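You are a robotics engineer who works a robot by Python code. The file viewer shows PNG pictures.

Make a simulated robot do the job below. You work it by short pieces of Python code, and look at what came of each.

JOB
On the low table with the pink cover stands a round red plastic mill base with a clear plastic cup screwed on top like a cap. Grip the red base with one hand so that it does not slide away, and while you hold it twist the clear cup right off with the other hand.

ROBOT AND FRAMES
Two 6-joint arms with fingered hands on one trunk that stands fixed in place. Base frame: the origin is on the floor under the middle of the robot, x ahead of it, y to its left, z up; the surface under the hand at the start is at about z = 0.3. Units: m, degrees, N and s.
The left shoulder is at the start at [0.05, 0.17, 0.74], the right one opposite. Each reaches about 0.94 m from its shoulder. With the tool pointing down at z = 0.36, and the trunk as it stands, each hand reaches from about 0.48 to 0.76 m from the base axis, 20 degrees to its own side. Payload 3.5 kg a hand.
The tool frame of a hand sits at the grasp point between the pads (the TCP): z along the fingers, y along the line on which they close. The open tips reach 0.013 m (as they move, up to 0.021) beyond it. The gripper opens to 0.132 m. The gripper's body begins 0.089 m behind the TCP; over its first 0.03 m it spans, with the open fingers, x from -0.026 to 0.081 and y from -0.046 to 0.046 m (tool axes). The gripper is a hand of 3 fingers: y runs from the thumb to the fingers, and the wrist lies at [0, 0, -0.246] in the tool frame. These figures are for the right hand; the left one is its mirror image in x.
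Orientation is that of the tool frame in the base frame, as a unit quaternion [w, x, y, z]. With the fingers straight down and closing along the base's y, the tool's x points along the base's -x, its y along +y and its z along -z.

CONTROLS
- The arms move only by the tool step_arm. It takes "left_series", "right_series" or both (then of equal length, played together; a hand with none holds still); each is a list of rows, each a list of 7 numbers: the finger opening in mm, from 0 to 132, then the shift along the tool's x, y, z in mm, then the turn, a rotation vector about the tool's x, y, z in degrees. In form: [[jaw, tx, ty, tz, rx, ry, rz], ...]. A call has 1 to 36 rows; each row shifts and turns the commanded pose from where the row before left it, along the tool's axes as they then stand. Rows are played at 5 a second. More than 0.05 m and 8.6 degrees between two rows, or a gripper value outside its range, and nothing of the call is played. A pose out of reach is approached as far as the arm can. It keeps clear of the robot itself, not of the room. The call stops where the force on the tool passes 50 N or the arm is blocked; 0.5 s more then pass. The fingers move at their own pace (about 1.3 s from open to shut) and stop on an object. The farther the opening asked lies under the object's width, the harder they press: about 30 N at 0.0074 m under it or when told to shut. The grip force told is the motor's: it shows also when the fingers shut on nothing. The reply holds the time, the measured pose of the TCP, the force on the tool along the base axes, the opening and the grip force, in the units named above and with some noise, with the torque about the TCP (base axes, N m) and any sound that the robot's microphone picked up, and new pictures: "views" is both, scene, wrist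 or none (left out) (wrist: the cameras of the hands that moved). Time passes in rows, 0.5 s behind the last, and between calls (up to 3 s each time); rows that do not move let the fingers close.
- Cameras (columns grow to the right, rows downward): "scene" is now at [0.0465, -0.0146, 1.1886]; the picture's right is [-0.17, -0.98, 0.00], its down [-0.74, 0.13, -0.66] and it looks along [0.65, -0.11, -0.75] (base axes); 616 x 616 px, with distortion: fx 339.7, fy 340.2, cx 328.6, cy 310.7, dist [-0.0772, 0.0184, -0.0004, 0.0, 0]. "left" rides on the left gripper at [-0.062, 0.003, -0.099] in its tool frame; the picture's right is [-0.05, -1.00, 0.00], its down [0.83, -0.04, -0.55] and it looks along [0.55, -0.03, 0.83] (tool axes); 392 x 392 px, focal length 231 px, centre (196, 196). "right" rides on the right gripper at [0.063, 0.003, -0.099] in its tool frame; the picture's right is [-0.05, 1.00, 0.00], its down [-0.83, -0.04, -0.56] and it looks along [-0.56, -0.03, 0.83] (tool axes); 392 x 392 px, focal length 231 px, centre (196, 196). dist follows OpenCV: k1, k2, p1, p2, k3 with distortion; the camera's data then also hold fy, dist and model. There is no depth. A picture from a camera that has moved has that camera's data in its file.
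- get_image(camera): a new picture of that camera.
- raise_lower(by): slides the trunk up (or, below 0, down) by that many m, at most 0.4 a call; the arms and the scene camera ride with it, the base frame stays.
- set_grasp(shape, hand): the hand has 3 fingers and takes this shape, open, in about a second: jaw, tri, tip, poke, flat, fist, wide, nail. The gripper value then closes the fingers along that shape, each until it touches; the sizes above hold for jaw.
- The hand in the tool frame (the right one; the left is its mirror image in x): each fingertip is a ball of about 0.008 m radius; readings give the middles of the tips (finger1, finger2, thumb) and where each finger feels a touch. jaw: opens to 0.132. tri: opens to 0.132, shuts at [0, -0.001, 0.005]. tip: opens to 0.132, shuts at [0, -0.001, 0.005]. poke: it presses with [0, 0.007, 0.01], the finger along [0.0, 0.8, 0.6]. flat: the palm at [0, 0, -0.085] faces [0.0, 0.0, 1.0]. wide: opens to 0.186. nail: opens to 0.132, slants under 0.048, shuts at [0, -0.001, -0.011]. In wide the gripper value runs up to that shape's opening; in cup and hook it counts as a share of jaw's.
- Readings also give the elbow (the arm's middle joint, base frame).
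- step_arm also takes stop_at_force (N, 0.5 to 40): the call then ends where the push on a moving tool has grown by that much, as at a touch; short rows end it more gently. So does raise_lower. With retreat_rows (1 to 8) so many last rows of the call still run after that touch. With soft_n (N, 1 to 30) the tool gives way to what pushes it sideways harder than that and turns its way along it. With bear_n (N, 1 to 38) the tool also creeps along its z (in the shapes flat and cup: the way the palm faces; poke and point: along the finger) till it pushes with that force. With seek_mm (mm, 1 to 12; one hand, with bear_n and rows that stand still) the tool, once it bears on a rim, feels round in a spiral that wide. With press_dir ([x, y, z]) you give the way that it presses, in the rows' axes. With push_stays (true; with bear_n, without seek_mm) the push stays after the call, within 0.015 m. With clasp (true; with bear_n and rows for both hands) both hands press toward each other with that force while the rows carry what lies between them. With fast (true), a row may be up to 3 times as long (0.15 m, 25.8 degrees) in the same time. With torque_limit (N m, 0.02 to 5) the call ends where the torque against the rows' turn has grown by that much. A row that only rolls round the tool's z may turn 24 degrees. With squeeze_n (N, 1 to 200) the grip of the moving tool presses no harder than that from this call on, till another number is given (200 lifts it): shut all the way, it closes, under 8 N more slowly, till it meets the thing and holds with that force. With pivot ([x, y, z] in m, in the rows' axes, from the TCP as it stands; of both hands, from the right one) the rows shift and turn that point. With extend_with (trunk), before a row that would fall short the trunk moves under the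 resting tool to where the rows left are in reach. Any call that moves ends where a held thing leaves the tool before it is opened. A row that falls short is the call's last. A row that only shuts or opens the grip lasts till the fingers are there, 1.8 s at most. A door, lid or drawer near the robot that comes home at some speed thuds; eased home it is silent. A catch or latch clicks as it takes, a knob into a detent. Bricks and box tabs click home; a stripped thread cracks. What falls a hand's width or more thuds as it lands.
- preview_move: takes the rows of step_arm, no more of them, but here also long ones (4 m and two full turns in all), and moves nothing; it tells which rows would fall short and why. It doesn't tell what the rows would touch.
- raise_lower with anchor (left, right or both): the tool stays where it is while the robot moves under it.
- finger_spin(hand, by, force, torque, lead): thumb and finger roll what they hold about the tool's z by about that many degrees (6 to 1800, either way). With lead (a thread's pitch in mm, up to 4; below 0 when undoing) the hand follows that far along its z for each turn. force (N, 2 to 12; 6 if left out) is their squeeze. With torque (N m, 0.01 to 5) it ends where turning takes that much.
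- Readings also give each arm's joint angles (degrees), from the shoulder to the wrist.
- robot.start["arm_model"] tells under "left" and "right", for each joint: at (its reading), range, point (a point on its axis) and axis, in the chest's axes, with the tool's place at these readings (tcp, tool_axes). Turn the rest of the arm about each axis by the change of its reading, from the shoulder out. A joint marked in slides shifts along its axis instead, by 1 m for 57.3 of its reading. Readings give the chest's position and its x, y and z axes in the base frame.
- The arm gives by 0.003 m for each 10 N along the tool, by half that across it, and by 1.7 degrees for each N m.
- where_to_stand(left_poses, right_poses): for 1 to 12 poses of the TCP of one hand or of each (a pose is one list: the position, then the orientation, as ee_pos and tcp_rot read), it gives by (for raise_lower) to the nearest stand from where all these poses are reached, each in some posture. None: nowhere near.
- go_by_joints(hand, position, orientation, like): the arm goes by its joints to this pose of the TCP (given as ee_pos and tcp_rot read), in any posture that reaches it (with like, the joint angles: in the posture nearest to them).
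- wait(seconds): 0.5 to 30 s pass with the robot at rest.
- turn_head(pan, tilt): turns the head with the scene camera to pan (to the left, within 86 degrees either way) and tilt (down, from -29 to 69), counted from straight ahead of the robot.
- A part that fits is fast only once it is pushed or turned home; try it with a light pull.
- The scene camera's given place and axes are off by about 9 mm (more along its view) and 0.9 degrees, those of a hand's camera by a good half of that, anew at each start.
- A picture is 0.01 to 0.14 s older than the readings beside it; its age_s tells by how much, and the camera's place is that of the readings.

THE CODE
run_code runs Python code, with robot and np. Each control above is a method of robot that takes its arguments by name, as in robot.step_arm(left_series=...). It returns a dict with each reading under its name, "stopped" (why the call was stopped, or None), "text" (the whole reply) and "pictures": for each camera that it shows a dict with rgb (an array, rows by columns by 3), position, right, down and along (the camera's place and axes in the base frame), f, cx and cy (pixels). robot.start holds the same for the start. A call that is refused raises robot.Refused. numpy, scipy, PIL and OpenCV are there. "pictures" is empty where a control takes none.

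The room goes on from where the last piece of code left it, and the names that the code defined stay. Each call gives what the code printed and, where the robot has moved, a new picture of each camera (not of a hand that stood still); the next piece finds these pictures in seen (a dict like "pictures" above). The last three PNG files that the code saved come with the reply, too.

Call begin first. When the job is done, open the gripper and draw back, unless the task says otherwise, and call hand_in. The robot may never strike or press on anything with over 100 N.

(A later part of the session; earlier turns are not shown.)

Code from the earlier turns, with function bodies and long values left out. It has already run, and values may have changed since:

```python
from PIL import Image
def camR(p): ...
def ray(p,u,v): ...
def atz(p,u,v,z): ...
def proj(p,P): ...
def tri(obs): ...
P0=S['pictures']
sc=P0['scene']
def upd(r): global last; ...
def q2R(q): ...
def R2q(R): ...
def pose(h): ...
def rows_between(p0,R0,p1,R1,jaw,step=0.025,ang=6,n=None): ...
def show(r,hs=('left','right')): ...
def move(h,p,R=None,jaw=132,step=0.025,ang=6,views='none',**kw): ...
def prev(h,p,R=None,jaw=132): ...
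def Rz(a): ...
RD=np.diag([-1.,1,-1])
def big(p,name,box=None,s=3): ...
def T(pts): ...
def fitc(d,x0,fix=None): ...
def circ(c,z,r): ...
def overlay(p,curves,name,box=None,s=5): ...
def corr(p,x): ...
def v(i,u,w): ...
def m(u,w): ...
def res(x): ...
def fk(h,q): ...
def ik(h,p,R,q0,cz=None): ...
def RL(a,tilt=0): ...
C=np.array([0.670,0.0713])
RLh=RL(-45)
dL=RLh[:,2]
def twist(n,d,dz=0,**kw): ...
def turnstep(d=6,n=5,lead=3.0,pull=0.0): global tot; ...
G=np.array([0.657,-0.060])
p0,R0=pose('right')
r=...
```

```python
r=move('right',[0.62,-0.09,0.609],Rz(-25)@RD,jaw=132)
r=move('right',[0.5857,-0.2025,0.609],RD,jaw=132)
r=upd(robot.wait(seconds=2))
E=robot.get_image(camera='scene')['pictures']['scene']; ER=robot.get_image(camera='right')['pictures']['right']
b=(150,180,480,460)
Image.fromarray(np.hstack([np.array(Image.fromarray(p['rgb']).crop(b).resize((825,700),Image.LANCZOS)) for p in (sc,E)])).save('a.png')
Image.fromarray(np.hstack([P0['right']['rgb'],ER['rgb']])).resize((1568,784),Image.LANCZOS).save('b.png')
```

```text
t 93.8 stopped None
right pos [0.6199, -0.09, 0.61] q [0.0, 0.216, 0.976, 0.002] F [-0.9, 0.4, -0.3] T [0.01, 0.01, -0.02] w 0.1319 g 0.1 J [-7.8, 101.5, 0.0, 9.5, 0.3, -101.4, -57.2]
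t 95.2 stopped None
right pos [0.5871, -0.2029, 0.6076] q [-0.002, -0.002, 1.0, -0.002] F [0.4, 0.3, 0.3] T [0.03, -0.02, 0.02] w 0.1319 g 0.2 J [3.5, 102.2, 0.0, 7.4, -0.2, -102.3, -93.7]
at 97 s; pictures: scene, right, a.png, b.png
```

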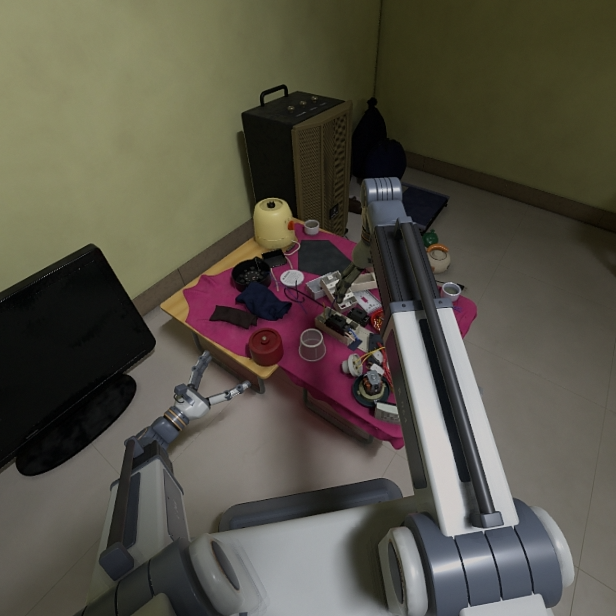

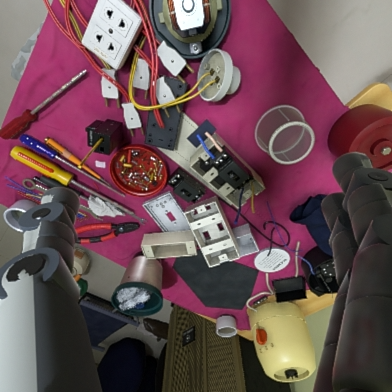

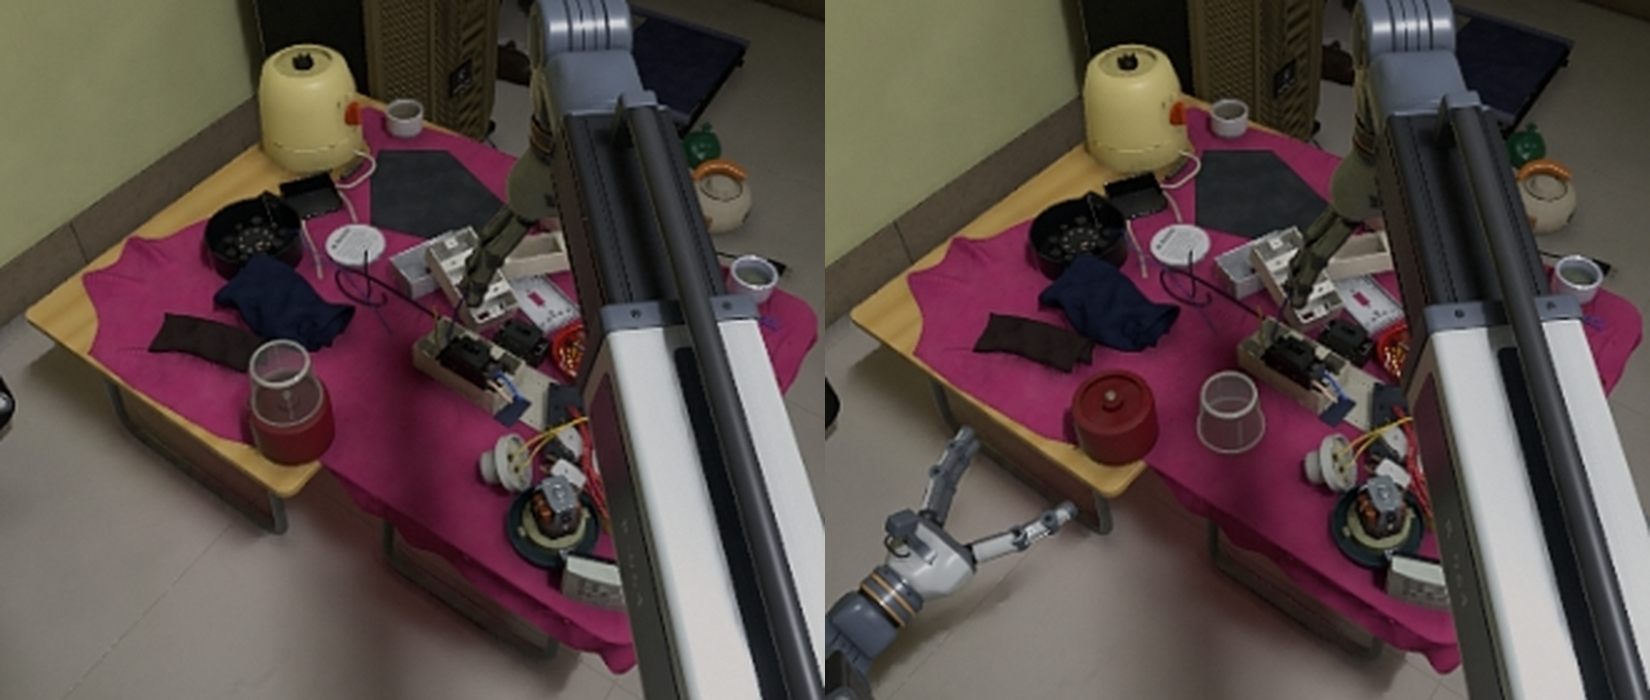

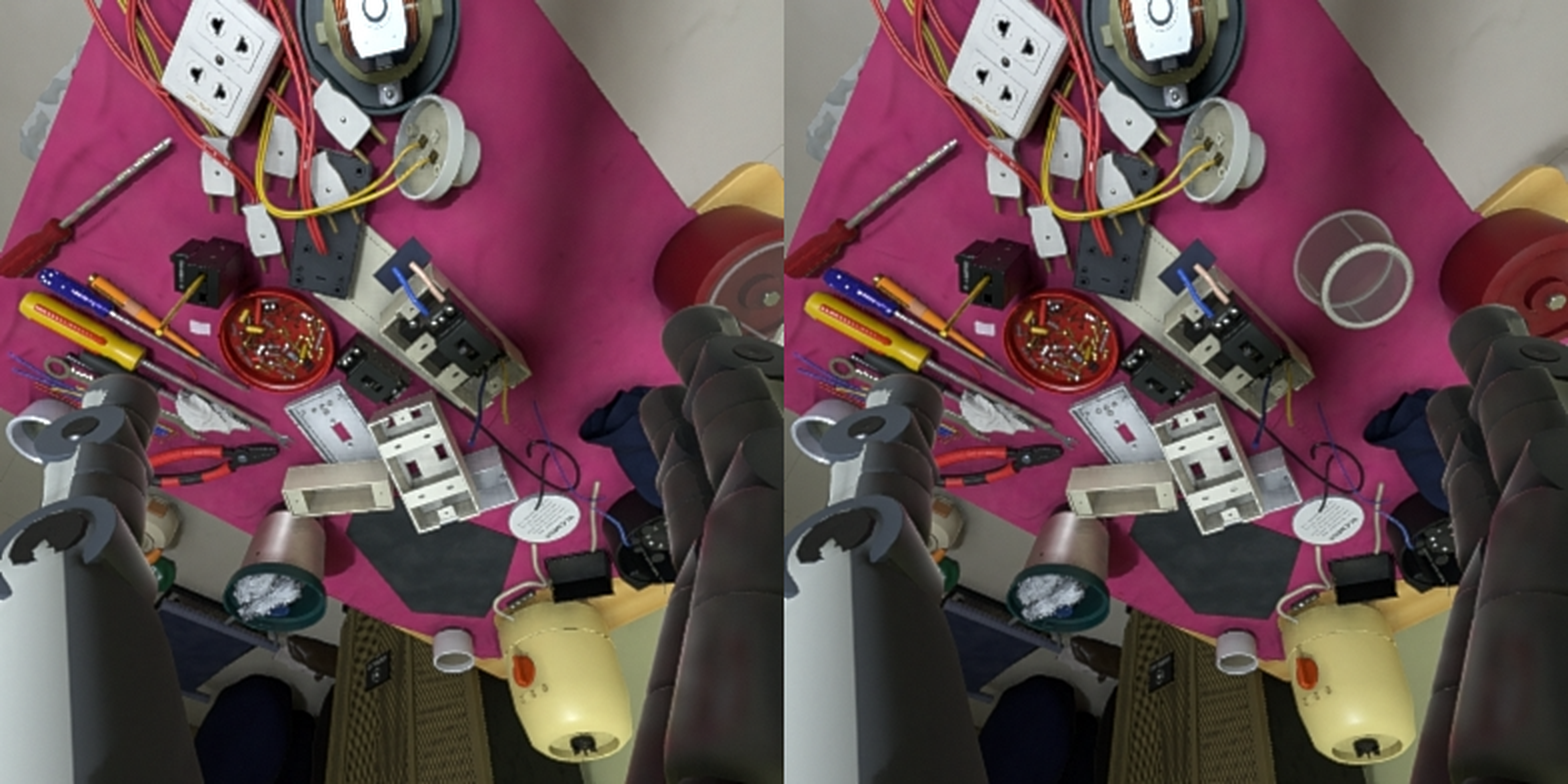

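Request:
hand_in()

```text
Handed in.
```

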